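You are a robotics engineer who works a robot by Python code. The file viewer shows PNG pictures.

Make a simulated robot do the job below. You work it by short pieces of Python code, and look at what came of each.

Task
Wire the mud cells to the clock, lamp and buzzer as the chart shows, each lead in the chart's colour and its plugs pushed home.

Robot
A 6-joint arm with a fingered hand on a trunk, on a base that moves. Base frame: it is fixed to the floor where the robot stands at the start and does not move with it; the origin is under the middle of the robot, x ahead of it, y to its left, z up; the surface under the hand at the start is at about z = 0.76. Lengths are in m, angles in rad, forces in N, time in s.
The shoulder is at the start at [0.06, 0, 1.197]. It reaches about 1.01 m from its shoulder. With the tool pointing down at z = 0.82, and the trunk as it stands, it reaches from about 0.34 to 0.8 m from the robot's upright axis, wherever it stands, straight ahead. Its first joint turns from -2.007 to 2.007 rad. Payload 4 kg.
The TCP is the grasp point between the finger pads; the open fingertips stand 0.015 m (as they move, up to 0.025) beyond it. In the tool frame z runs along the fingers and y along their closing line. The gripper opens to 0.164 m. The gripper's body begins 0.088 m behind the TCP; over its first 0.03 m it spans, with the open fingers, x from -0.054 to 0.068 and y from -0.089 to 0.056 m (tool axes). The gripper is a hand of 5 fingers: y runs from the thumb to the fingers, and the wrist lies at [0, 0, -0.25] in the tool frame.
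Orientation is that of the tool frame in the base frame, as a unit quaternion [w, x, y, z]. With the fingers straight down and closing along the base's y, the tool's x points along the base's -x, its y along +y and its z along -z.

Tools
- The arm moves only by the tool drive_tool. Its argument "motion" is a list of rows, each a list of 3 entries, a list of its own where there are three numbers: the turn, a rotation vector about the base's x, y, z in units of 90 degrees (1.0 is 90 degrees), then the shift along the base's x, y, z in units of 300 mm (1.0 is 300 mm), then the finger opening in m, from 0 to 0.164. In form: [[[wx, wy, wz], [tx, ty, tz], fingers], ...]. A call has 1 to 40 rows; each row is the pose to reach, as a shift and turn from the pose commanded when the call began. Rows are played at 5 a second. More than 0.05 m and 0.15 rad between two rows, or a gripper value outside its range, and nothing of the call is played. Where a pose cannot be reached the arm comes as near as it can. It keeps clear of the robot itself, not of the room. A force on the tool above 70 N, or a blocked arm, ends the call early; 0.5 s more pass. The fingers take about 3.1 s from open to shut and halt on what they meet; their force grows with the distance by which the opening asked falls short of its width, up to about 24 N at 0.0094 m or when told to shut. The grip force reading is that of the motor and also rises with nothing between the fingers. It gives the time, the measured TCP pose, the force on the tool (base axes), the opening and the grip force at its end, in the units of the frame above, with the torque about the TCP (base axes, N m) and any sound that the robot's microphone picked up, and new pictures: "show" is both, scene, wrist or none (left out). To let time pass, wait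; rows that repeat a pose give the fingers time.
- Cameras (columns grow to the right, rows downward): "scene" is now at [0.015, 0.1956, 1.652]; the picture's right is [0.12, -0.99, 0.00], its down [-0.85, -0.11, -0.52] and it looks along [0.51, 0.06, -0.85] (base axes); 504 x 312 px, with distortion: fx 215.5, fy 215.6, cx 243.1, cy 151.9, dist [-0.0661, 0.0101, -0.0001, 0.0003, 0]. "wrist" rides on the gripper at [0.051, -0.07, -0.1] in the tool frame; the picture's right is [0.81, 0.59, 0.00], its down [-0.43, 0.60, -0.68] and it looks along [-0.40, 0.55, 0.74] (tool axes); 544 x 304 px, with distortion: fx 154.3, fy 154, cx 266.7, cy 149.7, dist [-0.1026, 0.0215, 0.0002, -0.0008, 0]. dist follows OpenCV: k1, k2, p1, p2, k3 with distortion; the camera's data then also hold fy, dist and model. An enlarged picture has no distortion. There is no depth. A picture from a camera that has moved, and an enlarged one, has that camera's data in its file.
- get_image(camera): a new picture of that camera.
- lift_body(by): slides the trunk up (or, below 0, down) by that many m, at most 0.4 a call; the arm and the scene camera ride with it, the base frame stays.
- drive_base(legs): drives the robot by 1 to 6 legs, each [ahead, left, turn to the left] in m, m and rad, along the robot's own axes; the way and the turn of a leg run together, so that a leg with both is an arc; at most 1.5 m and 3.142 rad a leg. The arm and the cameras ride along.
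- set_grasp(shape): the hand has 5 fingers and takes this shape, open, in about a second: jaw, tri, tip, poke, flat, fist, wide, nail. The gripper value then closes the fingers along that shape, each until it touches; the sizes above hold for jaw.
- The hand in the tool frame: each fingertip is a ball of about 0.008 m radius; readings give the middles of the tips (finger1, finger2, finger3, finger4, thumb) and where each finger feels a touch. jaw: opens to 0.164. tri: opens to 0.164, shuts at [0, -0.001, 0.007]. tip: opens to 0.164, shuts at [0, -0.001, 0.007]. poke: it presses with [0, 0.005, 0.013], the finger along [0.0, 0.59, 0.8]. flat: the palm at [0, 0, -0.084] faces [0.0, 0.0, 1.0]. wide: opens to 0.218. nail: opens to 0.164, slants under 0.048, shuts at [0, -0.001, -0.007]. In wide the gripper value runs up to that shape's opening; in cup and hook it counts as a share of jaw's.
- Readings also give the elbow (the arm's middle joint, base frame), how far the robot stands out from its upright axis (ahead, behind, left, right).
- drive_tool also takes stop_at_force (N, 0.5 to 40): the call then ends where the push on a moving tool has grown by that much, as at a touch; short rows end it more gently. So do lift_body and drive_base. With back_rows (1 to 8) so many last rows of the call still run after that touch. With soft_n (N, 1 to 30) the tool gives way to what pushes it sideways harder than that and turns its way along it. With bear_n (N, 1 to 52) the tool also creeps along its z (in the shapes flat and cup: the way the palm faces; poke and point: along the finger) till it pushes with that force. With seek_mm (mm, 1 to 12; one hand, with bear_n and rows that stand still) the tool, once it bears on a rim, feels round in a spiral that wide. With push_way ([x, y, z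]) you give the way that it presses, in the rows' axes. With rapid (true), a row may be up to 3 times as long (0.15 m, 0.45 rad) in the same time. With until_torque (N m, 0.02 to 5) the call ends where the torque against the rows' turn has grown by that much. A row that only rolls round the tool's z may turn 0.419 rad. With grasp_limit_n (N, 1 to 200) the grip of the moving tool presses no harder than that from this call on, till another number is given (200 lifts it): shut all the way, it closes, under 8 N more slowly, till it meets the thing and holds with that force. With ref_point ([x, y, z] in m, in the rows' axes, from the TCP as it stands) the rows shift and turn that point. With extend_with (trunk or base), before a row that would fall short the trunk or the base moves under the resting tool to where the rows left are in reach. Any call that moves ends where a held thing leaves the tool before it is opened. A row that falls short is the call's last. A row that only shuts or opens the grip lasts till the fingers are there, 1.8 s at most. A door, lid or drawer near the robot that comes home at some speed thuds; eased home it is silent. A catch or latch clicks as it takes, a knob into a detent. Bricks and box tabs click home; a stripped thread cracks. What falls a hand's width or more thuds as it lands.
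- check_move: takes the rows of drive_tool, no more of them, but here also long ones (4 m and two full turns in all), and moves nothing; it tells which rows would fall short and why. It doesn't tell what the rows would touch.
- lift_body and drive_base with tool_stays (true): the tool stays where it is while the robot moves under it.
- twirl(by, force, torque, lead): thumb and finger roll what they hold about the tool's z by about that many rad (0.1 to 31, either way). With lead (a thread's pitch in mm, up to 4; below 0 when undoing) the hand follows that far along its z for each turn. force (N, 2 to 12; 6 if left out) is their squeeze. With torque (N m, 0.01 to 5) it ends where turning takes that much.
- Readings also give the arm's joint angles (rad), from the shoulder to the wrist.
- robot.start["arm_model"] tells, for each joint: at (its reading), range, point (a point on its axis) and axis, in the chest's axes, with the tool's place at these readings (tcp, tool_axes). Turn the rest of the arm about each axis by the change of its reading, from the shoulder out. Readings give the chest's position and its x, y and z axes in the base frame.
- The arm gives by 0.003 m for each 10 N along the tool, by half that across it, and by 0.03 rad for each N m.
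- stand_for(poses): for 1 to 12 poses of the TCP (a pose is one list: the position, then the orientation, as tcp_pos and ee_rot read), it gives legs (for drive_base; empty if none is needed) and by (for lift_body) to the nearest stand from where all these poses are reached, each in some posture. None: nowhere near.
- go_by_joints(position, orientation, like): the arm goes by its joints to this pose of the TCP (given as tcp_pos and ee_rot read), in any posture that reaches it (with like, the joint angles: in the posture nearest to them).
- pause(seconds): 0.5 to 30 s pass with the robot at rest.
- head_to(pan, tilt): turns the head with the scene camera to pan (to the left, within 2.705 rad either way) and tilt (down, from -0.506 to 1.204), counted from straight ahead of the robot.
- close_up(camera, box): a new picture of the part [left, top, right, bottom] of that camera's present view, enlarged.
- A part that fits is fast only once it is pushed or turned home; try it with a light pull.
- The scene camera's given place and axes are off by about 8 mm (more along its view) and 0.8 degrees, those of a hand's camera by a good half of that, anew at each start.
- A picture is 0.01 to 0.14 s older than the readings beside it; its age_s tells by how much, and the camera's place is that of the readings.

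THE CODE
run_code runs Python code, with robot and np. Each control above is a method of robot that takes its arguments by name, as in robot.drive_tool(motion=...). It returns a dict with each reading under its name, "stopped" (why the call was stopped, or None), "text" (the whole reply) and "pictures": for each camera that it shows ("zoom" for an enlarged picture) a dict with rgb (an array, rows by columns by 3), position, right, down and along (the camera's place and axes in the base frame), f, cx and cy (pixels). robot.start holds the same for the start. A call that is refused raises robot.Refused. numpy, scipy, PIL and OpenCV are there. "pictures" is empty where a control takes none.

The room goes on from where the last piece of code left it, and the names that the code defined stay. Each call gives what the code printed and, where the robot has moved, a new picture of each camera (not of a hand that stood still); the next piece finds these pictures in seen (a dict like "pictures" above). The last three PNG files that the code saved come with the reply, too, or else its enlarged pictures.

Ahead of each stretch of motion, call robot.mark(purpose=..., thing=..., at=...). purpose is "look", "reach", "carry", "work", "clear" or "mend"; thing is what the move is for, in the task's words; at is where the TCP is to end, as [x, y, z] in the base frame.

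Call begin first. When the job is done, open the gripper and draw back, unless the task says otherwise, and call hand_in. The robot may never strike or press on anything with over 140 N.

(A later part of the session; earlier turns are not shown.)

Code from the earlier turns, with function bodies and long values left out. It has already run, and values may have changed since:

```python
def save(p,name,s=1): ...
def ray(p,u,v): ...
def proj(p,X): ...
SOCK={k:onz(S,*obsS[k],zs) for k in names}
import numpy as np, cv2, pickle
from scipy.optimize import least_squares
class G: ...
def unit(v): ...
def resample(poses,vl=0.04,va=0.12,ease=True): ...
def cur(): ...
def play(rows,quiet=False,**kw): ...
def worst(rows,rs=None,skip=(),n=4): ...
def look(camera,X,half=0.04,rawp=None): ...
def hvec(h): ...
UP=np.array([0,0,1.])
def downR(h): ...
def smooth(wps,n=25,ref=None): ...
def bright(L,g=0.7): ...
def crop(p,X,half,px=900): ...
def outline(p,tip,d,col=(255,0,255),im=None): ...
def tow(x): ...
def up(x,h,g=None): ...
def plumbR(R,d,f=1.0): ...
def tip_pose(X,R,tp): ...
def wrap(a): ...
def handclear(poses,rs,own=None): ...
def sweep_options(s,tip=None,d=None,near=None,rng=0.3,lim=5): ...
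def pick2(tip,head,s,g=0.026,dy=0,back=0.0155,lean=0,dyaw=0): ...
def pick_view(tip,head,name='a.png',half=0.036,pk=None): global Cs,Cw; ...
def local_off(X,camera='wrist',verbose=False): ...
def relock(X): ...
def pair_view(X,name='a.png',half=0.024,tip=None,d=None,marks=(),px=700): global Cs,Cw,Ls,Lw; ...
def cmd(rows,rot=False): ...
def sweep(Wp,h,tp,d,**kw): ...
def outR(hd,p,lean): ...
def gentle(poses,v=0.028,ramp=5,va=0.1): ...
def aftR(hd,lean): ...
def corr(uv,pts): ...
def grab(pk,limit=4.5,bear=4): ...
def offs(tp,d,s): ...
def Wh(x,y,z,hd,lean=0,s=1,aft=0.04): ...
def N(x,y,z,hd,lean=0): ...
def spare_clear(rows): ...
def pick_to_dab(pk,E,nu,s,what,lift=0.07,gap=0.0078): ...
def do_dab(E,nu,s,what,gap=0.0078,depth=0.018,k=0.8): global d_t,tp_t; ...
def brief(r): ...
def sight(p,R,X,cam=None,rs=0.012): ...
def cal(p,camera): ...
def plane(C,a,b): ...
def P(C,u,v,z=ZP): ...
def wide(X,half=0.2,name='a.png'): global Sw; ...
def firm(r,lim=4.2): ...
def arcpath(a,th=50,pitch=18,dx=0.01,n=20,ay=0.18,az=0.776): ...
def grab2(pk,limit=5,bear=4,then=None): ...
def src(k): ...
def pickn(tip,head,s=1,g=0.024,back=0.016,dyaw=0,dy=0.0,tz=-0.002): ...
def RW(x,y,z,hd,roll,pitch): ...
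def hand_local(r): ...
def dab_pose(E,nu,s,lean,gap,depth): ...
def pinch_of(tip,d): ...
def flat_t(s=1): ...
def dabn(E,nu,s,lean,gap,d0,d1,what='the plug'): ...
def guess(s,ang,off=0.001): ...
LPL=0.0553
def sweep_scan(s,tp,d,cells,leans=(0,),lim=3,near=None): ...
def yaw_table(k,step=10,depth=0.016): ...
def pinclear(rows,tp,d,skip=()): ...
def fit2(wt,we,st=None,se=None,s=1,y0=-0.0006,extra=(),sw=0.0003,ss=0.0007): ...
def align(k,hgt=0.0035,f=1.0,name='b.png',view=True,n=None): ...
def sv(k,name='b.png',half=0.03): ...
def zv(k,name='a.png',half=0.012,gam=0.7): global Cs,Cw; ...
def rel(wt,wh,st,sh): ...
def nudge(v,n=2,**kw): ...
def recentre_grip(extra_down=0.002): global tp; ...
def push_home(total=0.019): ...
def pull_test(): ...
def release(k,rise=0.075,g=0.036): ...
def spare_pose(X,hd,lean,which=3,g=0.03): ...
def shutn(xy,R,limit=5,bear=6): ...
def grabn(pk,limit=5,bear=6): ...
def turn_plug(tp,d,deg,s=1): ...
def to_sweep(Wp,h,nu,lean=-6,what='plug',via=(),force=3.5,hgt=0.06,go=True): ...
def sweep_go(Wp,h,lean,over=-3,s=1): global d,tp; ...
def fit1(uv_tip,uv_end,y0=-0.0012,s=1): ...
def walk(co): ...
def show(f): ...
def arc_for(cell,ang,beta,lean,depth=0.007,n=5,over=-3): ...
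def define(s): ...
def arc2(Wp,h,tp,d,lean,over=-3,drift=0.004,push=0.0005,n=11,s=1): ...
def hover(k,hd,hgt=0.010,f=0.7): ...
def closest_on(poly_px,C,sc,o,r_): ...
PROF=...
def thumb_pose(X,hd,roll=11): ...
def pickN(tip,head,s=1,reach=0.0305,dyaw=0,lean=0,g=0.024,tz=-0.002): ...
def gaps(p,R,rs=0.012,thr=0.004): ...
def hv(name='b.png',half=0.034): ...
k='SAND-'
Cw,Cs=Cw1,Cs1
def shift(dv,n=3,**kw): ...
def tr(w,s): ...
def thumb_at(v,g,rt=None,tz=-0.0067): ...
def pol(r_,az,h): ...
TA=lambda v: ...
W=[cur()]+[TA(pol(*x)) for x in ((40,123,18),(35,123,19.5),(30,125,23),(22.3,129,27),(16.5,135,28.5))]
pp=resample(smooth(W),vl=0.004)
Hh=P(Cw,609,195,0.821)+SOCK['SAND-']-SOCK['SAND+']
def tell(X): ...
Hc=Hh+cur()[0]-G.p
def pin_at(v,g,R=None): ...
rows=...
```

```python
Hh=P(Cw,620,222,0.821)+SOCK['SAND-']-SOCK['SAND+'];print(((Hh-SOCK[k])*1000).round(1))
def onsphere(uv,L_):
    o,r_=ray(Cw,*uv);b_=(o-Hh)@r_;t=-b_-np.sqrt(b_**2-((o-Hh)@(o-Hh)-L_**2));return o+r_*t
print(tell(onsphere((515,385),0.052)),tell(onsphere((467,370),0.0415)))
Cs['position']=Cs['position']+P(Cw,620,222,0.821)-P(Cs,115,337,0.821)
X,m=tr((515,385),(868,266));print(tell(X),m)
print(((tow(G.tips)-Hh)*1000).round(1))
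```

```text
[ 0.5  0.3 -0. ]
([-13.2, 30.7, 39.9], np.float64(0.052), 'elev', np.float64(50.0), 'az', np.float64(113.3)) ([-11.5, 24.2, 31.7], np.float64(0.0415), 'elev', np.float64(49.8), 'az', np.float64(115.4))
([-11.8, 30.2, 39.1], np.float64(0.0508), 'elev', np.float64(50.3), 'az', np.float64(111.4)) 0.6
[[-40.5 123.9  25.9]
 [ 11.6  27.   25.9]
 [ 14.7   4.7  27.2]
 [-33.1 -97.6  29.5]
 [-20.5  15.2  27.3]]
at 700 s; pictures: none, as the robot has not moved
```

```python
Hc=Hh+cur()[0]-G.p
c_now=(tow(np.array([0,-0.0012,-0.0076]))-Hh)*1000;print(c_now.round(1))
g=cur()[2]
rows=[pin_at((-3.6,16.3,23),g),pin_at((-4,16.5,19.5),g),pin_at((-4,16.5,19.5),g)]
r=play(rows,stop_at_force=3);print(((tow(G.tips)-Hh)*1000).round(1))
a=cur();r=play([(a[0],a[1],0.0),(a[0],a[1],0.0)],grasp_limit_n=2.5)
print(G.tips,((tow(G.tips)-Hh)*1000).round(1))
zv(k,'a.png',half=0.045)
```

```text
[-2.2 15.8 25.8]
701.1  tcp [0.4895, 0.181, 0.8322] F [-0.4, -0.6, 0.5] gap 0.0215 0.1 touch None  j [-0.42, 0.35, 2.07, -0.01, 0.72, 0.4]
    off target mm [ 0.4  0.5 -0.7] deg [0.   0.   0.16]
[[-44.4 128.3  20.9]
 [ 10.2  27.5  17.9]
 [ 11.7   5.5  18.9]
 [-37.  -95.3  20.7]
 [-22.7  15.9  19.7]]
702.4  tcp [0.4895, 0.1808, 0.8321] F [-0.3, 0.8, -0.1] gap 0.0105 2.1 touch [None, [0.0007, 0.0054, -0.0075], [-0.0062, 0.007, -0.0059], None, [0.0, -0.0078, -0.0093]]  j [-0.42, 0.35, 2.07, -0.01, 0.72, 0.4]
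    off target mm [ 0.4  0.3 -0.8] deg [0.   0.   0.16]
[[ 0.1083 -0.0368 -0.0068]
 [ 0.0068  0.0077 -0.0071]
 [-0.008   0.011  -0.0075]
 [-0.1077 -0.0347 -0.007 ]
 [-0.0002 -0.0157 -0.007 ]] [[-44.4 123.1  17. ]
 [  3.6  23.2  18.1]
 [  7.4   8.5  18.6]
 [-34.9 -92.7  19.3]
 [-19.6  15.4  18.2]]
at 702 s; pictures: scene, wrist, a.png
```

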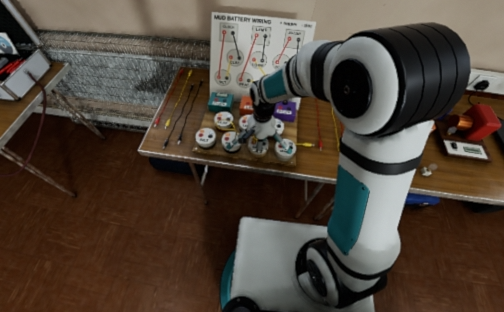

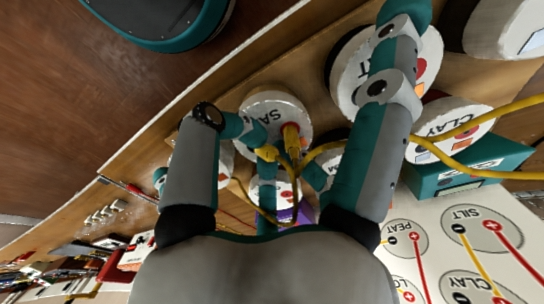

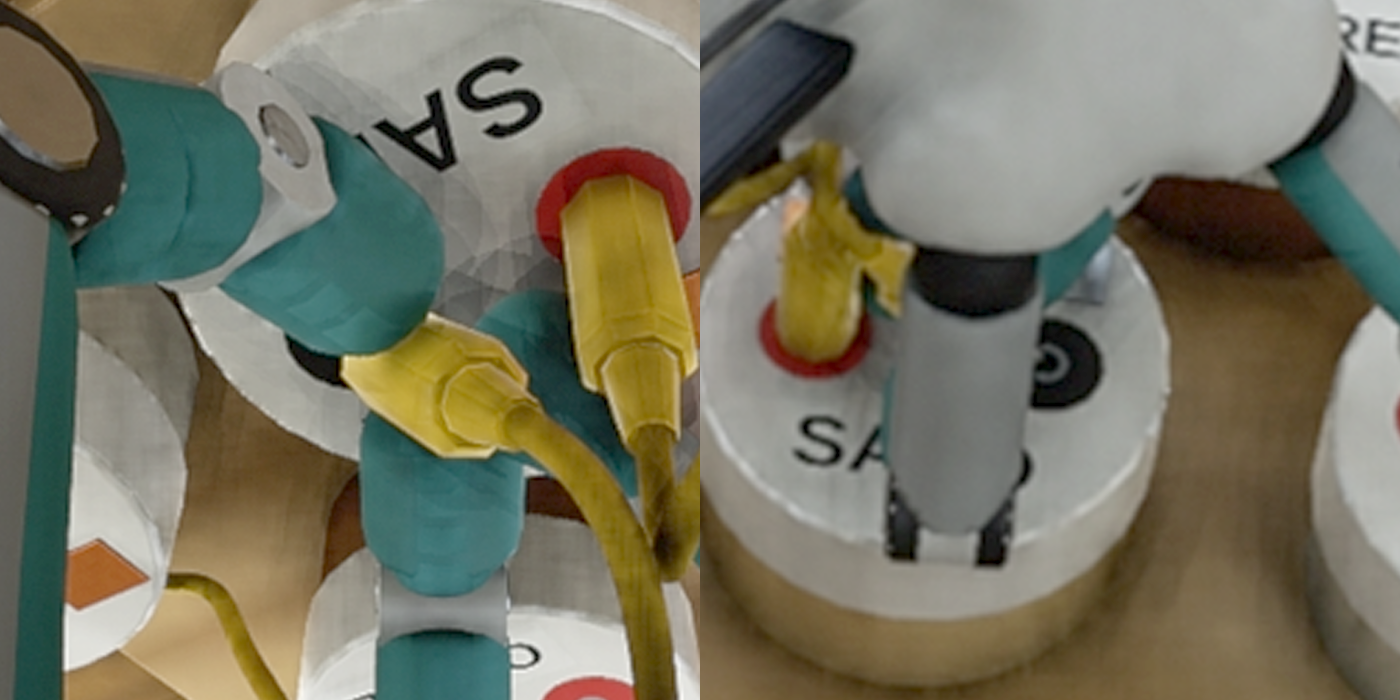

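```python
Hh=P(Cw,613,220,0.821)+SOCK['SAND-']-SOCK['SAND+'];print(((Hh-SOCK[k])*1000).round(1),((P(Cw,332,345,0.821)-SOCK[k])*1000).round(1))
B1=onsphere((522,425),0.052);B2=onsphere((475,400),0.0415);print(tell(B1),tell(B2))
Cs['position']=Cs['position']+P(Cw,613,220,0.821)-P(Cs,115,337,0.821)
X,m=tr((522,425),(868,245));print(tell(X),m)
ax=unit(B1+B2-2*Hh)
for t in tow(G.tips)[[1,2,4]]:
    v=t-Hh;s_=v@ax;print('s',round(s_*1000,1),'perp',((v-s_*ax)*1000).round(1),np.linalg.norm(v-s_*ax).round(4))
cc=tow(G.tips)[[1,2,4]].mean(0);print(tell(cc))
```

```text
[-0.7 -0.1 -0. ] [-2.2 -2.9 -0. ]
([-10.6, 30.5, 40.8], np.float64(0.052), 'elev', np.float64(51.6), 'az', np.float64(109.2)) ([-8.9, 24.3, 32.4], np.float64(0.0415), 'elev', np.float64(51.4), 'az', np.float64(110.1))
([-9.3, 30.4, 40.6], np.float64(0.0516), 'elev', np.float64(52.0), 'az', np.float64(107.1)) 0.9
s 27.0 perp [10.4  7.8 -3.1] 0.0133
s 18.0 perp [12.3 -1.6  4.5] 0.0132
s 27.3 perp [-12.7  -0.2  -3.2] 0.0131
([-1.7, 16.1, 18.3], np.float64(0.0244), 'elev', np.float64(48.5), 'az', np.float64(96.1))
at 702 s; pictures: none, as the robot has not moved
```

```python
Hc=Hh+cur()[0]-G.p
c_now=(tow(np.array([0,-0.0012,-0.0076]))-Hh)*1000;print(c_now.round(1))
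q=hvec(109)
def arcpt(th,sink,fw=0): return 25*(np.cos(np.radians(th))*q+np.sin(np.radians(th))*UP)-UP*sink+np.array([0,fw,0])
rows=[pin_at(arcpt(th,sk,fw),0.0) for th,sk,fw in ((56,0.8,1),(61,0.9,0.9),(66.5,1.0,0.7),(72,1.1,0.5),(72,1.1,0.5))]
robot.mark(purpose='work',thing='stand the yellow plug up in SAND −',at=[float(v) for v in rows[-1][0]])
r=play(rows,stop_at_force=3);print(G.tips,r.get('mean force'))
zv(k,'a.png',half=0.045)
```

```text
[-3.9 16.5 18.7]
703.6  tcp [0.4908, 0.1728, 0.837] F [-0.8, 0.7, 0.3] gap 0.0106 2.7 touch [None, [0.0007, 0.005, -0.0076], [-0.0039, 0.0069, -0.0067], None, [-0.0003, -0.0082, -0.0081]]  j [-0.4, 0.34, 2.08, -0.01, 0.73, 0.38]
    off target mm [0.3 1.  0.2] deg [ 0.16  0.   -0.  ]
[[ 0.104  -0.0347 -0.0032]
 [ 0.0061  0.0084 -0.0081]
 [-0.008   0.011  -0.0075]
 [-0.1039 -0.0331 -0.0043]
 [-0.0004 -0.014  -0.0077]] None
at 704 s; pictures: scene, wrist, a.png
```

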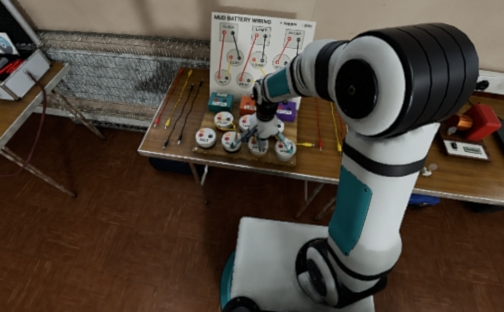

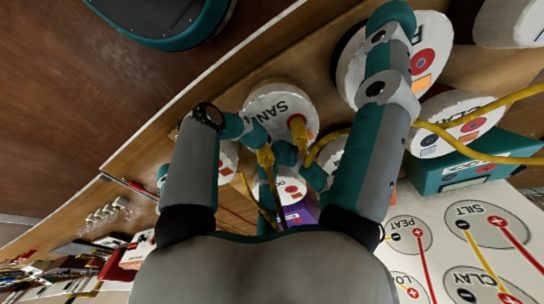

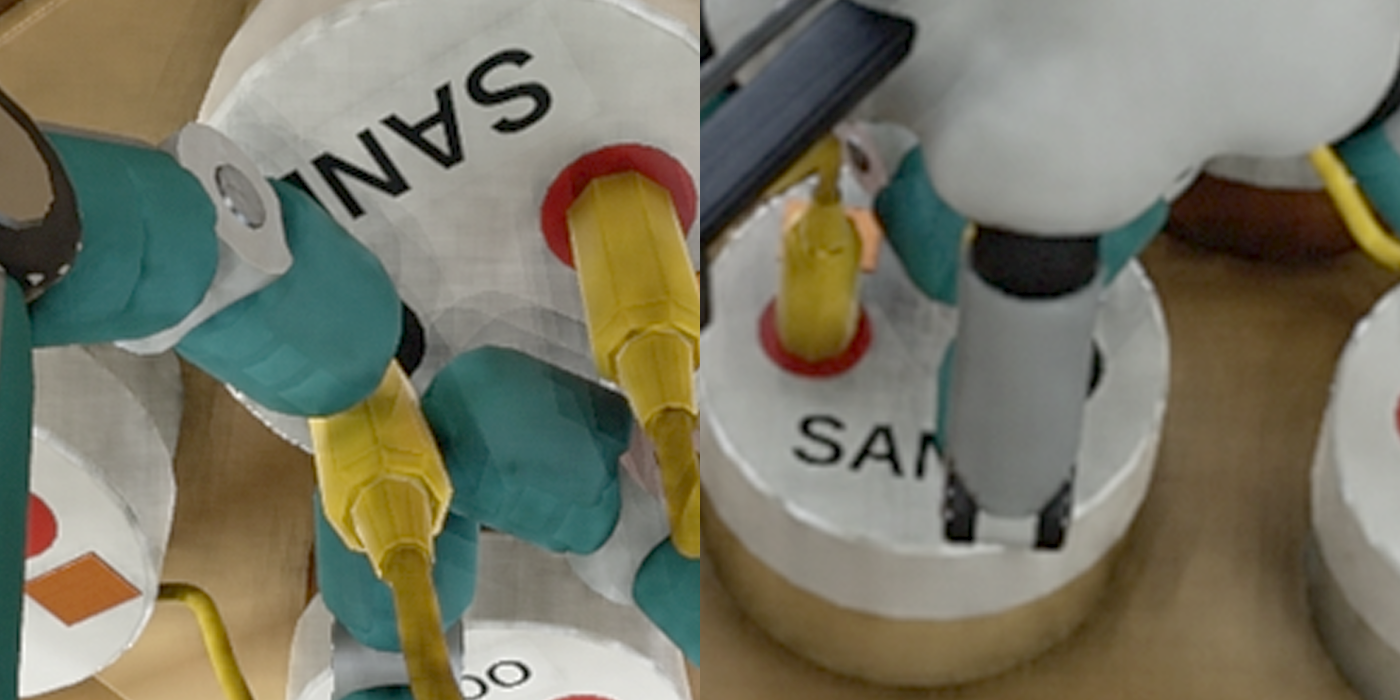

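```python
Hh=P(Cw,618,215,0.821)+SOCK['SAND-']-SOCK['SAND+'];print(((Hh-SOCK[k])*1000).round(1))
B1=onsphere((405,563),0.051);B2=onsphere((385,492),0.0405);print(tell(B1),tell(B2))
ax=unit(B1+B2-2*Hh)
for t in tow(G.tips)[[1,2,4]]:
    v=t-Hh;s_=v@ax;print('s',round(s_*1000,1),'perp',((v-s_*ax)*1000).round(1),np.linalg.norm(v-s_*ax).round(4))
c_now=(tow(np.array([0,-0.0012,-0.0076]))-Hh)*1000;print(c_now.round(1))
```

```text
[-0.5  0.1 -0. ]
([-6.8, 12.6, 49.0], np.float64(0.051), 'elev', np.float64(73.7), 'az', np.float64(118.5)) ([-7.0, 10.2, 38.6], np.float64(0.0405), 'elev', np.float64(72.2), 'az', np.float64(124.5))
s 25.6 perp [10.5  8.3 -0.5] 0.0134
s 21.2 perp [12.9 -4.7  3.2] 0.0141
s 26.9 perp [-11.5   0.7  -2. ] 0.0117
[-2.8  8.2 23.6]
at 704 s; pictures: none, as the robot has not moved
```

```python
Hc=Hh+cur()[0]-G.p
rows=[pin_at(v,0.0) for v in ((-1.9,5.6,23.9),(-1.0,3.0,24.0),(0.0,0.8,23.6),(0.3,-0.2,23.0),(0.3,-0.2,23.0))]
r=play(rows,stop_at_force=3);print(G.tips,r.get('mean force'))
zv(k,'a.png',half=0.045)
```

```text
709.3  tcp [0.4942, 0.1631, 0.8357] F [-0.6, -0.3, 1.4] gap 0.0106 2.5 touch [None, [0.0009, 0.0047, -0.0078], [-0.0043, 0.0059, -0.0078], None, [-0.001, -0.008, -0.0096]]  j [-0.38, 0.34, 2.08, -0.01, 0.73, 0.36]
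    off target mm [ 0.6 -0.2 -0.5] deg [0. 0. 0.]
[[ 0.104  -0.0347 -0.0032]
 [ 0.0061  0.0084 -0.0081]
 [-0.0083  0.0111 -0.0079]
 [-0.1039 -0.0331 -0.0043]
 [-0.0004 -0.014  -0.0077]] None
at 709 s; pictures: scene, wrist, a.png
```

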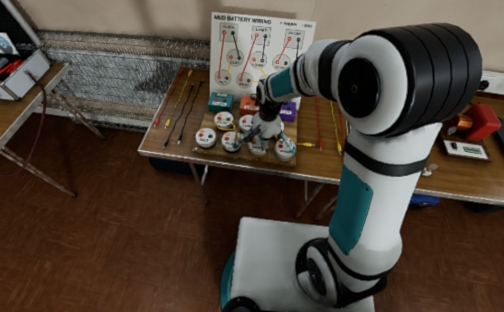

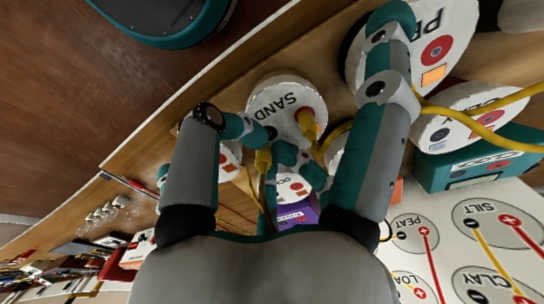

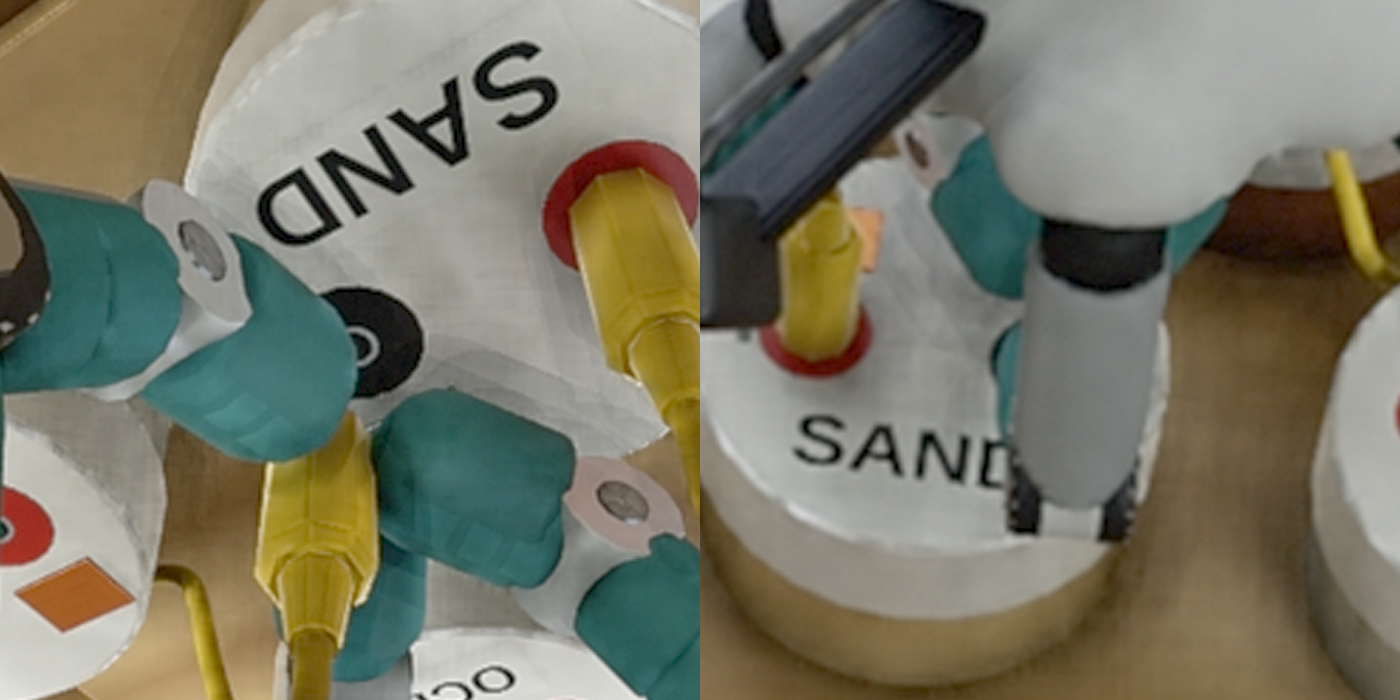

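```python
Hh=P(Cw,360,343,0.821);print(((Hh-SOCK[k])*1000).round(1),((P(Cw,620,212,0.821)-SOCK['SAND+'])*1000).round(1))
G.ow=np.r_[(Hh-SOCK[k])[:2],0]
d=unit(np.array([-0.19,0,0.98]));tp=np.array([-0.0005,-0.0012,-0.0078])+d*0.024
hv('b.png',half=0.03)
for i in (1,2,4): print(G.tips[i],r['touch'][i],unit(np.array(r['touch'][i])-G.tips[i]).round(2),(G.tips[i]+unit(np.array(r['touch'][i])-G.tips[i])*0.0133).round(4))
```

```text
[-0.6  1.  -0. ] [-0.7 -0.1 -0. ]
[ 0.0061  0.0084 -0.0081] [0.0009, 0.0047, -0.0078] [-0.81 -0.58  0.05] [-0.0047  0.0007 -0.0075]
[-0.0083  0.0111 -0.0079] [-0.0043, 0.0059, -0.0078] [ 0.61 -0.79  0.02] [-0.0002  0.0006 -0.0077]
[-0.0004 -0.014  -0.0077] [-0.001, -0.008, -0.0096] [-0.09  0.95 -0.3 ] [-0.0017 -0.0014 -0.0117]
at 709 s; pictures: b.png
```

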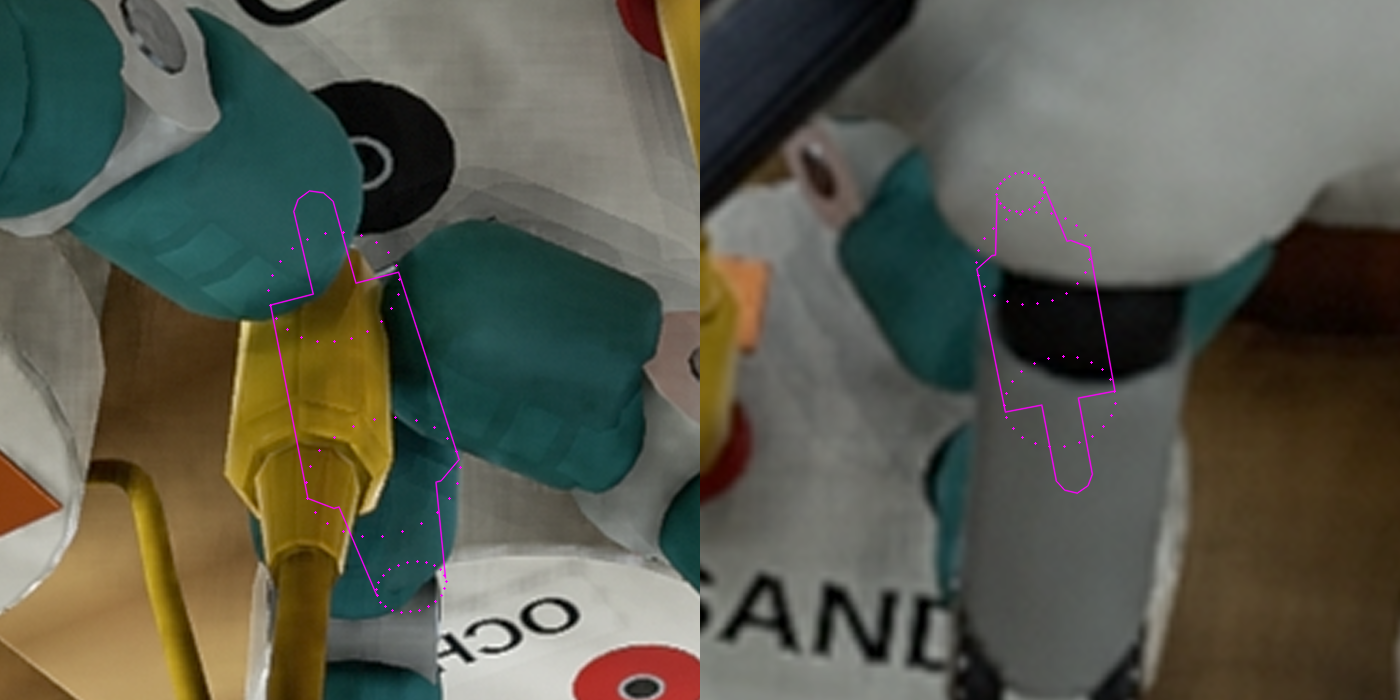

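```python
d=np.array([0,0,1.0]);tp=np.array([-0.004,-0.0015,0.018])
for th_ in ([-0.0042,-0.0015,-0.0078],[-0.003,-0.001,-0.0078],[-0.002,-0.002,-0.0078]):
    a_,d_=fit3([('w',LPL,(305,566),0.3),('w',0.0455,(307,474),0.3),('w',0.0175,(313,283),1.0)],through=th_,sth=0.0005)
    print('   tip - hole',((tow(a_)-Hh)*1000).round(1),G.R.apply(d_).round(3))
tp,d=fit3([('w',LPL,(305,566),0.3),('w',0.0455,(307,474),0.3),('w',0.0175,(313,283),1.0)],through=[-0.0035,-0.0012,-0.0078],sth=0.0005)
X=tow(tp-d*0.027);Lw=bright(look('wrist',X,0.03),0.7);C=crop(Lw,X,0.027,900);save(np.hstack([C['rgb'],outline(C,tow(tp),G.R.apply(d))]),'a.png')
```

```text
tip [-0.0064  0.0011  0.0201] down 94.5 side 5.1 pinch [-0.0041 -0.0016 -0.0088] to tip 0.0291 offs 3.3 res [0.4 0.5 0.4 0.1]
   tip - hole [ 3.  -8.8 -5.4] [ 0.088 -0.086 -0.992]
tip [-0.005   0.0018  0.0196] down 93.4 side 6.4 pinch [-0.0033 -0.0014 -0.0086] to tip 0.0285 offs 2.5 res [0.5 0.8 0.9 0.9]
   tip - hole [ 3.7 -7.4 -4.9] [ 0.11  -0.066 -0.992]
tip [-0.0041  0.001   0.0178] down 93.9 side 7.4 pinch [-0.0023 -0.0024 -0.0084] to tip 0.0265 offs 1.5 res [0.5 0.8 1.  1. ]
   tip - hole [ 2.9 -6.6 -3. ] [ 0.126 -0.073 -0.989]
tip [-0.0056  0.0015  0.0199] down 93.9 side 5.9 pinch [-0.0036 -0.0015 -0.0087] to tip 0.0288 offs 2.8 res [0.5 0.7 0.6 0.5]
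at 709 s; pictures: a.png
```

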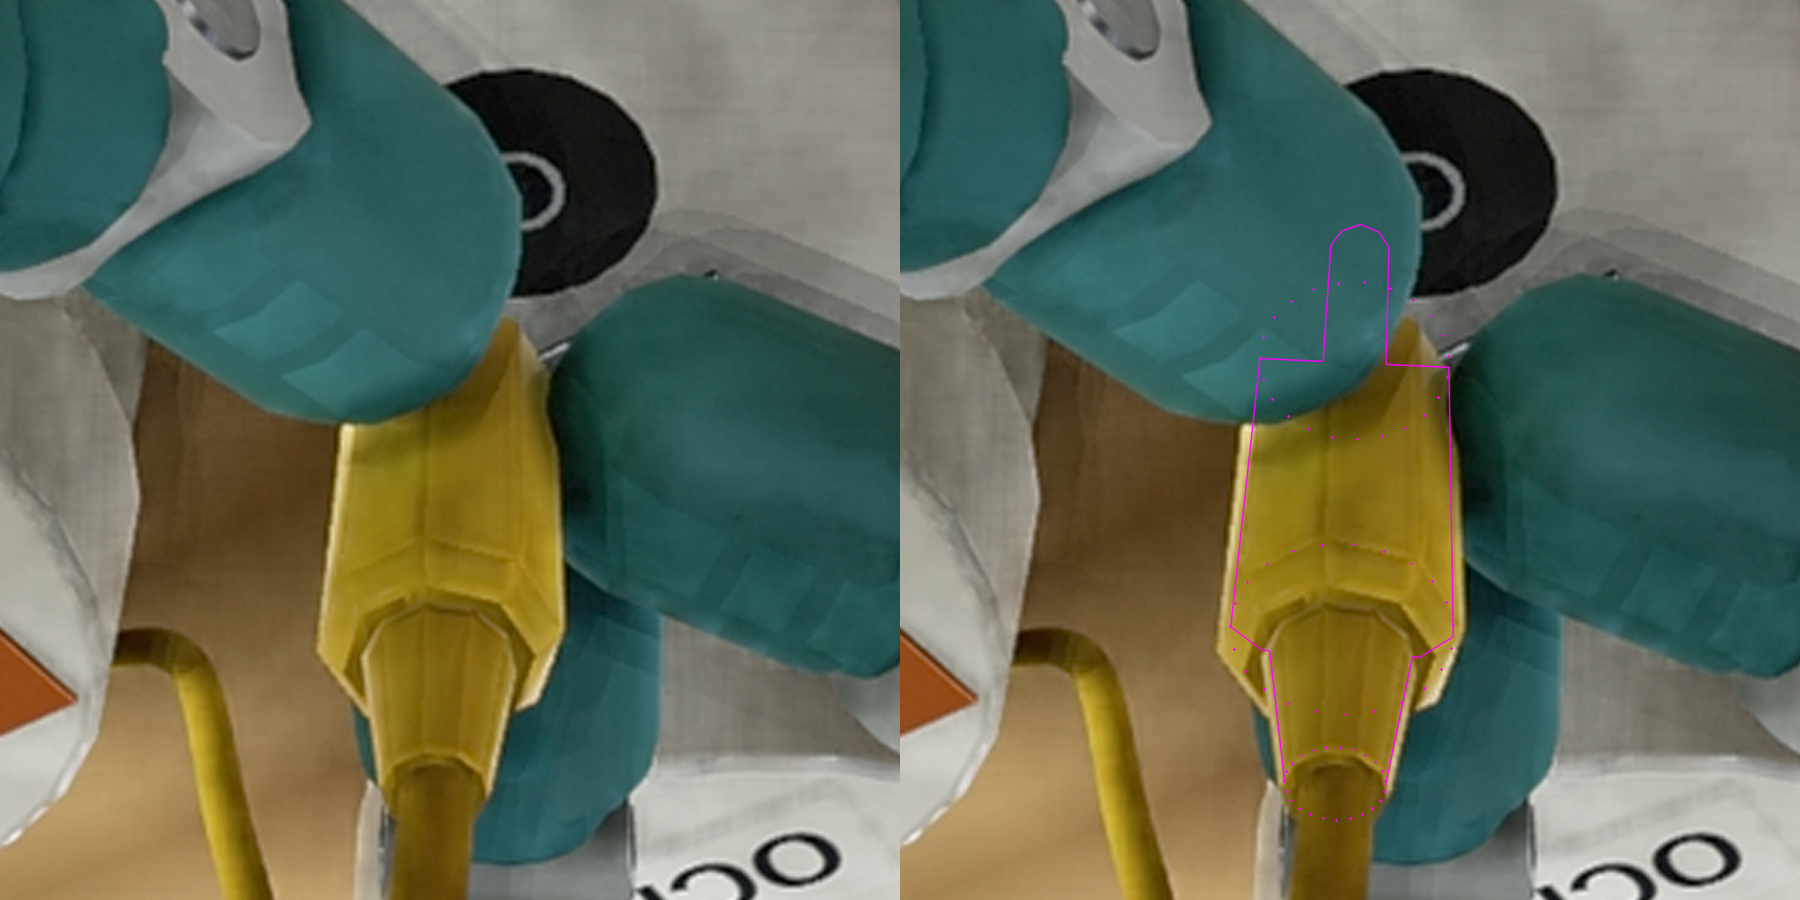

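```python
show(outline)
Hp=SOCK['SAND+']+np.array([-0.0007,-0.0001,0])
X=Hp+UP*0.018;Lw=bright(look('wrist',X,0.03),0.7);C2=crop(Lw,X,0.027,900);save(np.hstack([C2['rgb'],outline(C2,Hp-UP*0.0175,-UP)]),'a.png')
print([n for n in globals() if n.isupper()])
```

```text
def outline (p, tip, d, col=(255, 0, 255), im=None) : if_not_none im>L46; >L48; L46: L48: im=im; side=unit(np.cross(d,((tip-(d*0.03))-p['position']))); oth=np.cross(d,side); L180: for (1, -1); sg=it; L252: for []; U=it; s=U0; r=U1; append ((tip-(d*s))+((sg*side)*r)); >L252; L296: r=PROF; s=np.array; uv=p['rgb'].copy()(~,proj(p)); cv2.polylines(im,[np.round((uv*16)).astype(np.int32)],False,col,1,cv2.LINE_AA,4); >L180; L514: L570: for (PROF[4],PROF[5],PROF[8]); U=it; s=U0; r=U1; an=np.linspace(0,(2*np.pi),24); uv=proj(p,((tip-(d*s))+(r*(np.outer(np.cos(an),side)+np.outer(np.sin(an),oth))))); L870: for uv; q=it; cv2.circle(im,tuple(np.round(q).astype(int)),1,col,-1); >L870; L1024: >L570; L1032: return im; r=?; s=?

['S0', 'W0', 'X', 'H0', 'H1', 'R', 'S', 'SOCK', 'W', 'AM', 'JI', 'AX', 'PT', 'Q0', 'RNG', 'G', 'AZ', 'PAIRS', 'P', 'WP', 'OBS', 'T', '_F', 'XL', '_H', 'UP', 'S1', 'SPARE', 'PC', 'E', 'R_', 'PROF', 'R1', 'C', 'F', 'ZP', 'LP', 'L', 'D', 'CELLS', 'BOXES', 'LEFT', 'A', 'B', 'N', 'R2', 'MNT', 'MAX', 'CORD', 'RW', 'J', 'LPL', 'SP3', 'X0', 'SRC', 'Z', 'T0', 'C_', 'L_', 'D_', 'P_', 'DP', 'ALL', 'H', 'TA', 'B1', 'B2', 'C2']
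at 709 s; pictures: a.png
```

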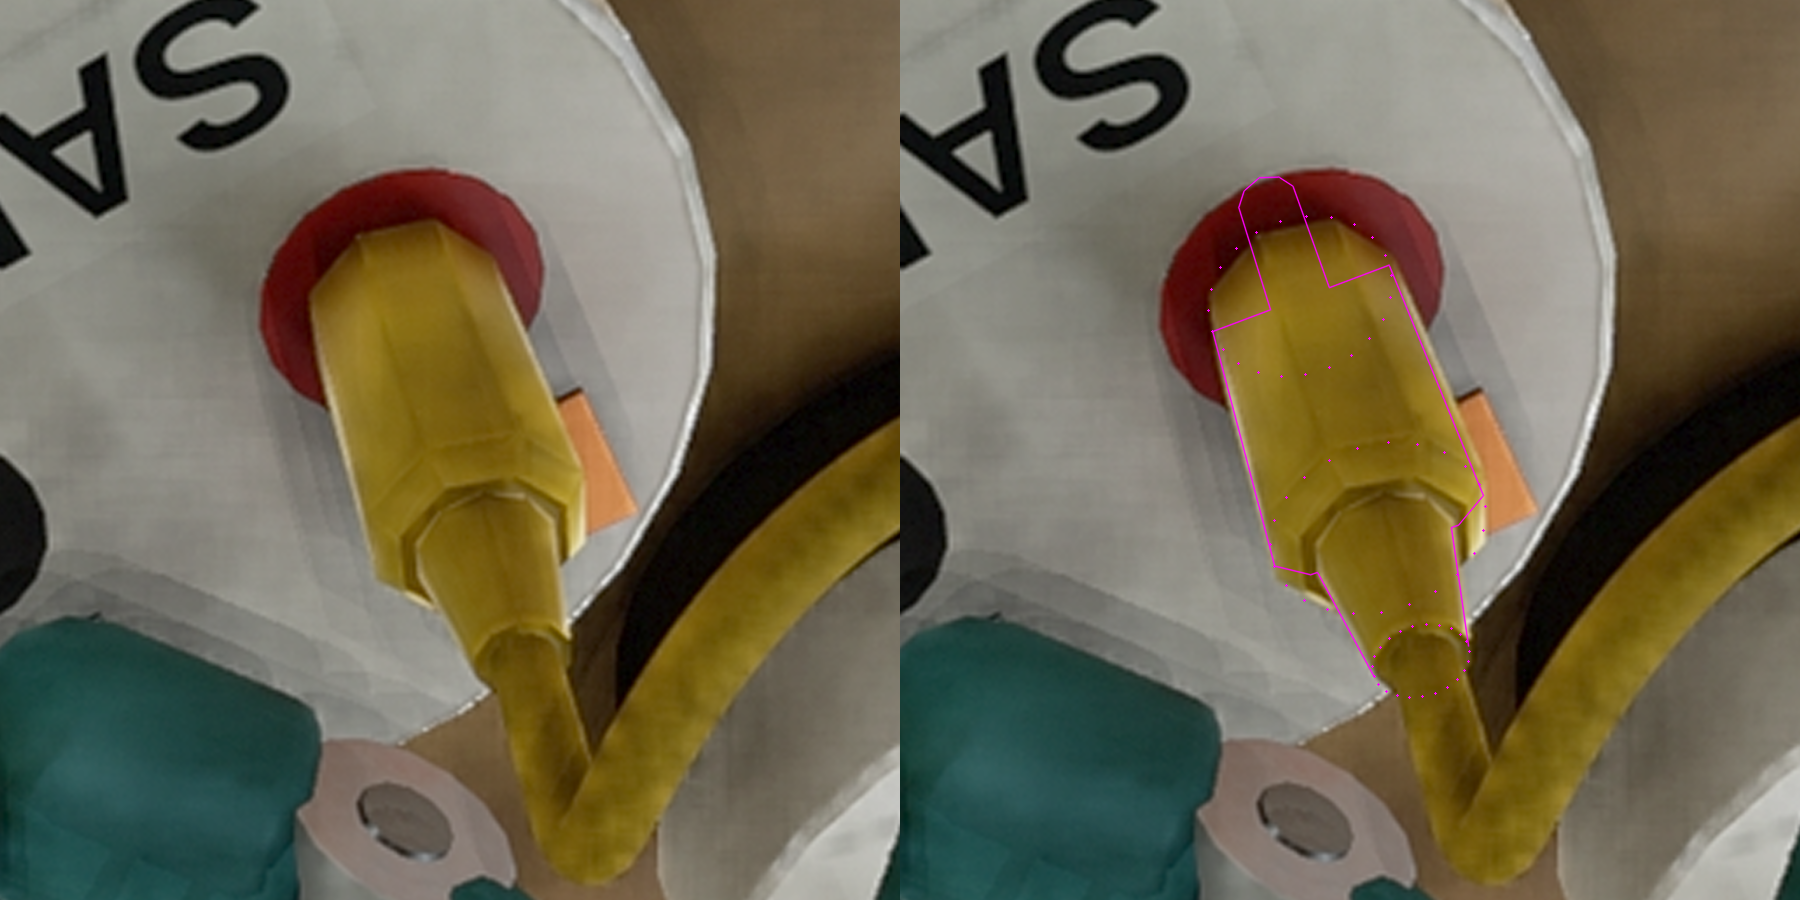

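```python
G.spare='in'
tp=np.array([-0.0052,0.0015,0.0185]);d=unit(tp-np.array([-0.0032,-0.0012,-0.0078]))
for hd_ in range(60,135,5):
    for f in (0,1):
        R=plumbR(downR(hd_),d,f) if f else downR(hd_)
        p=tip_pose(SOCK[k]+UP*0.004,R,tp)[0]
        print(hd_,f,'tip',sight(p,R,SOCK[k]+UP*0.005),'hole',sight(p,R,SOCK[k]),'pin base',sight(p,R,SOCK[k]+UP*0.02),gaps(p-UP*0.009,R,thr=0.004))
```

```text
60 0 tip (4, 'tip4') hole (5, 'tip4') pin base (3, 'tip4') PEAT/spare0 3.0,plug P/spare0 2.4
60 1 tip (3, 'tip4') hole (4, 'tip4') pin base (0, 'tip4') 
65 0 tip (3, 'tip4') hole (4, 'tip4') pin base (2, 'tip4') PEAT/spare0 3.0,plug P/spare0 -6.6
65 1 tip (2, 'tip4') hole (3, 'tip4') pin base (-1, 'tip4') plug P/spare0 -5.0
70 0 tip (2, 'tip4') hole (3, 'tip4') pin base (2, 'tip4') PEAT/spare0 3.0,plug P/spare0 -15.3
70 1 tip (0, 'tip4') hole (1, 'tip4') pin base (-2, 'tip4') plug P/spare0 -13.9
75 0 tip (0, 'tip4') hole (1, 'tip4') pin base (1, 'tip4') PEAT/spare0 3.0,plug P/spare0 -6.3
75 1 tip (-1, 'tip4') hole (-1, 'tip4') pin base (-3, 'tip4') plug P/spare0 -8.0
80 0 tip (-1, 'tip4') hole (-1, 'tip4') pin base (0, 'tip4') PEAT/spare0 3.0,plug P/spare0 2.6
80 1 tip (-4, 'fin4') hole (-3, 'fin4') pin base (-5, 'fin4') CHALK/spare3 0.3,plug P/spare0 0.6
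85 0 tip (-3, 'fin4') hole (-3, 'fin4') pin base (-3, 'fin4') PEAT/spare0 3.0,CHALK/spare3 3.0
85 1 tip (-8, 'fin4') hole (-6, 'fin4') pin base (-9, 'fin4') CHALK/spare3 -0.7
90 0 tip (-7, 'fin4') hole (-7, 'fin4') pin base (-6, 'fin4') PEAT/spare0 3.5,CHALK/spare3 3.0
90 1 tip (-7, 'fin4') hole (-7, 'tip4') pin base (-7, 'fin4') CHALK/spare3 -0.7
95 0 tip (-7, 'fin4') hole (-8, 'fin4') pin base (-6, 'fin4') CHALK/spare3 3.0
95 1 tip (-7, 'tip4') hole (-7, 'tip4') pin base (-5, 'tip4') CHALK/spare3 -0.7
100 0 tip (-6, 'tip4') hole (-8, 'tip4') pin base (-3, 'fin4') CHALK/spare3 3.0
100 1 tip (-6, 'tip4') hole (-6, 'tip4') pin base (-5, 'tip4') CHALK/spare3 -0.7
105 0 tip (-7, 'tip4') hole (-7, 'tip4') pin base (-2, 'tip4') CHALK/spare3 3.0,plug S/fin1 1.8,plug S/tip1 2.4
105 1 tip (-5, 'tip4') hole (-4, 'tip4') pin base (-5, 'tip4') CHALK/spare3 -0.7
110 0 tip (-7, 'tip4') hole (-5, 'tip4') pin base (-2, 'tip4') CHALK/spare3 3.0,plug S/fin1 -1.1,plug S/tip1 0.2
110 1 tip (-4, 'tip4') hole (-2, 'tip4') pin base (-5, 'tip4') CHALK/spare3 -0.7,plug S/fin1 2.8,plug S/tip1 3.3
115 0 tip (-6, 'tip4') hole (-3, 'tip4') pin base (-2, 'tip4') CHALK/spare3 3.0,plug S/fin1 -4.0,plug S/tip1 -1.8
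115 1 tip (-2, 'tip4') hole (-1, 'tip4') pin base (-6, 'cam') CHALK/spare3 -0.7,plug S/fin1 -0.2,plug S/tip1 1.0
120 0 tip (-9, 'cam') hole (-10, 'cam') pin base (-3, 'cam') CHALK/spare3 3.0,plug S/fin1 -6.8,plug S/tip1 -3.5
120 1 tip (-7, 'cam') hole (-5, 'cam') pin base (-12, 'cam') CHALK/spare3 -0.7,plug S/fin1 -3.2,plug S/tip1 -1.2
125 0 tip (-12, 'cam') hole (-14, 'cam') pin base (-5, 'cam') CHALK/spare3 3.0,plug S/fin1 -9.6,plug S/tip1 -4.7
125 1 tip (-9, 'cam') hole (-7, 'cam') pin base (-16, 'cam') CHALK/spare3 -0.7,plug S/fin1 -6.2,plug S/tip1 -3.2
130 0 tip (-8, 'cam') hole (-10, 'cam') pin base (-3, 'cam') CHALK/spare3 3.0,plug S/fin1 -12.8,plug S/tip1 -5.3
130 1 tip (-7, 'cam') hole (-5, 'cam') pin base (-12, 'cam') CHALK/spare3 -0.7,plug S/fin1 -9.1,plug S/tip1 -4.7
at 709 s; pictures: none, as the robot has not moved
```

```python
print(PROF)
def ringres(Cc,tip,dd,s_,r_,pts):
    e1=unit(np.cross(dd,[1,0.3,0.1]));e2=np.cross(dd,e1);an=np.linspace(0,2*np.pi,720)
    uv=proj(Cc,tip-dd*s_+r_*(np.outer(np.cos(an),e1)+np.outer(np.sin(an),e2)));c=uv.mean(0);o=[]
    for p_ in pts:
        i=np.linalg.norm(uv-p_,axis=1).argmin();t=unit(uv[(i+1)%719]-uv[i-1]);n=np.array([t[1],-t[0]]);n*=np.sign(n@(uv[i]-c));o.append((np.array(p_)-uv[i])@n)
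    return o
seat={'bot':[(310,298),(357,235),(438,220),(497,258)],'sh':[(376,575),(400,473),(452,444),(515,434),(568,470)],'bb':[(416,548),(432,508),(490,492),(545,503),(560,530)],'be':[(476,665),(492,636),(530,628),(565,638)]}
RING={}
for nm,x0 in (('bot',(0.0175,0.0067)),('sh',(0.043,0.0067)),('bb',(0.0455,0.004)),('be',(0.0553,0.0026))):
    so=least_squares(lambda x: ringres(C2,Hp-UP*0.0175,-UP,x[0],x[1],seat[nm]),x0,x_scale=1e-3,diff_step=1e-2);RING[nm]=so.x;print(nm,so.x.round(4),np.round(so.fun,1))
held={'bot':[(510,320),(549,375)],'sh':[(317,650),(357,562),(428,537),(510,560),(565,625)],'bb':[(362,650),(378,614),(430,603),(490,612),(517,655)],'be':[(386,790),(400,767),(437,757),(475,768),(490,792)]}
def fitr(through,sth,use=held):
    def f(x):
        a=x[:3];dd=unit(np.array([x[3],x[4],1]));o=[]
        for nm,pts in use.items(): o+=list(np.array(ringres(C,tow(a),G.R.apply(dd),*RING[nm],pts))/4)
        o+=list(np.cross(np.array(through)-a,dd)/sth);return o
    so=least_squares(f,[-0.0055,0.0015,0.0195,-0.07,0.1],x_scale=[1e-3]*3+[0.03]*2,diff_step=2e-2)
    a=so.x[:3];dd=unit(np.array([so.x[3],so.x[4],1]));print(a.round(4),dd.round(3),'px',proj(C,tow(a)[None]).round(0),'tip-hole',((tow(a)-Hh)*1000).round(1),np.round(so.fun,1));return a,dd
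for sth in (0.0005,0.002): a_,d_=fitr([-0.0032,-0.0012,-0.0078],sth)
a_,d_=fitr([-0.0032,-0.0012,-0.0078],0.0008)
save(np.hstack([C['rgb'],outline(C,tow(a_),G.R.apply(d_))]),'a.png')
```

```text
[(0, 0), (0.001, 0.0013), (0.003, 0.002), (0.0175, 0.002), (0.0175, 0.006), (0.0437, 0.006), (0.0455, 0.0042), (0.0455, 0.0038), (0.0553, 0.0025)]
bot [0.019  0.0065] [-3.4  1.2  0.5  1.6]
sh [0.0433 0.0061] [ 2.2 -0.2 -0.9  3.5 -4. ]
bb [0.0456 0.0042] [-5.8  4.7 -2.1  2.1  1.2]
be [0.0555 0.0025] [-2.4  2.1 -1.7  2. ]
[-0.0061  0.001   0.0165] [-0.112  0.136  0.984] px [[450. 252.]] tip-hole [ 3.  -8.5 -1.8] [ 0.3 -0.2  2.1  1.3  1.1  0.   2.2 -0.4  1.4 -0.9  0.3 -0.7 -0.3 -0.5 -1.  -0.3  0.4  2.3 -0.2  0.3]
[-0.0051 -0.0008  0.0138] [-0.127  0.144  0.981] px [[445. 253.]] tip-hole [ 1.2 -7.6  0.9] [ 0.1 -0.1  0.8  0.6  0.6 -0.5  1.6 -1.1  1.1 -0.9  0.2 -1.1 -0.4  0.1 -0.2  0.  -0.1  1.3  0.4  0.1]
[-0.0057  0.0003  0.0155] [-0.118  0.138  0.983] px [[447. 252.]] tip-hole [ 2.3 -8.2 -0.8] [ 0.2 -0.1  1.6  1.   0.9 -0.2  2.  -0.7  1.3 -0.9  0.3 -0.8 -0.4 -0.3 -0.7 -0.2  0.2  2.2  0.4  0.2]
at 709 s; pictures: a.png
```

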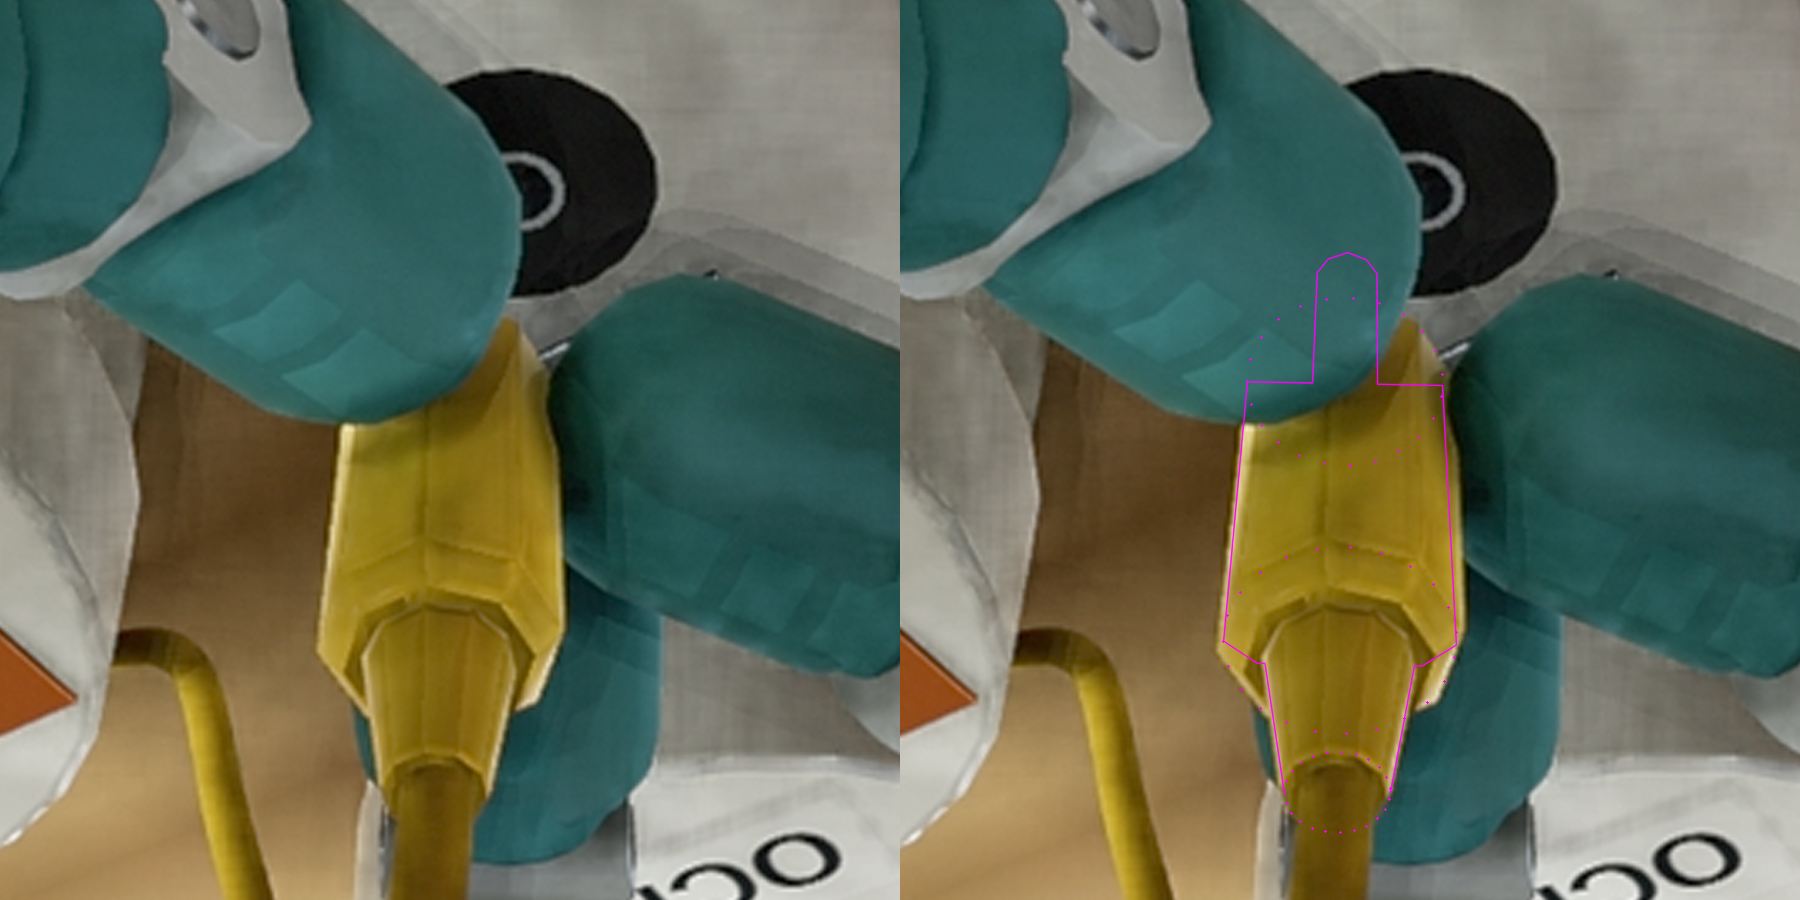

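```python
tp,d=a_,d_
e=tow(tp)-Hh;a=cur()
mv=np.array([-e[0],-e[1],0])
rows=[up(a,0.002),up(a,0.0035),(a[0]+UP*0.0038+mv*0.5,a[1],0.0),(a[0]+UP*0.0038+mv,a[1],0.0),(a[0]+UP*0.0038+mv,a[1],0.0)]
robot.mark(purpose='mend',thing='yellow plug: back over the hole of SAND −',at=[float(v) for v in rows[-1][0]])
r=play(rows,stop_at_force=3);print(G.tips)
def wv(name='a.png',half=0.034,X=None,gam=0.7):
    global C
    t_,d_=globals()['tp'],globals()['d']
    if X is None: X=tow(t_-d_*0.022)
    Lw=bright(look('wrist',X,half*1.1),gam);C=crop(Lw,X,half,900);save(np.hstack([C['rgb'],outline(C,tow(t_),G.R.apply(d_))]),name)
wv()
```

```text
710.5  tcp [0.4908, 0.1725, 0.8394] F [-0.8, -0.1, 0.4] gap 0.0105 2.3 touch [None, [0.0005, 0.0044, -0.0084], [-0.0041, 0.0054, -0.0066], None, [-0.0014, -0.0082, -0.0092]]  j [-0.4, 0.34, 2.08, -0.01, 0.74, 0.38]
    off target mm [-0.5  1.  -0.6] deg [0. 0. 0.]
[[ 0.104  -0.0347 -0.0032]
 [ 0.0061  0.0084 -0.0081]
 [-0.0083  0.0111 -0.0079]
 [-0.1039 -0.0331 -0.0043]
 [-0.0004 -0.014  -0.0077]]
at 711 s; pictures: scene, wrist, a.png
```

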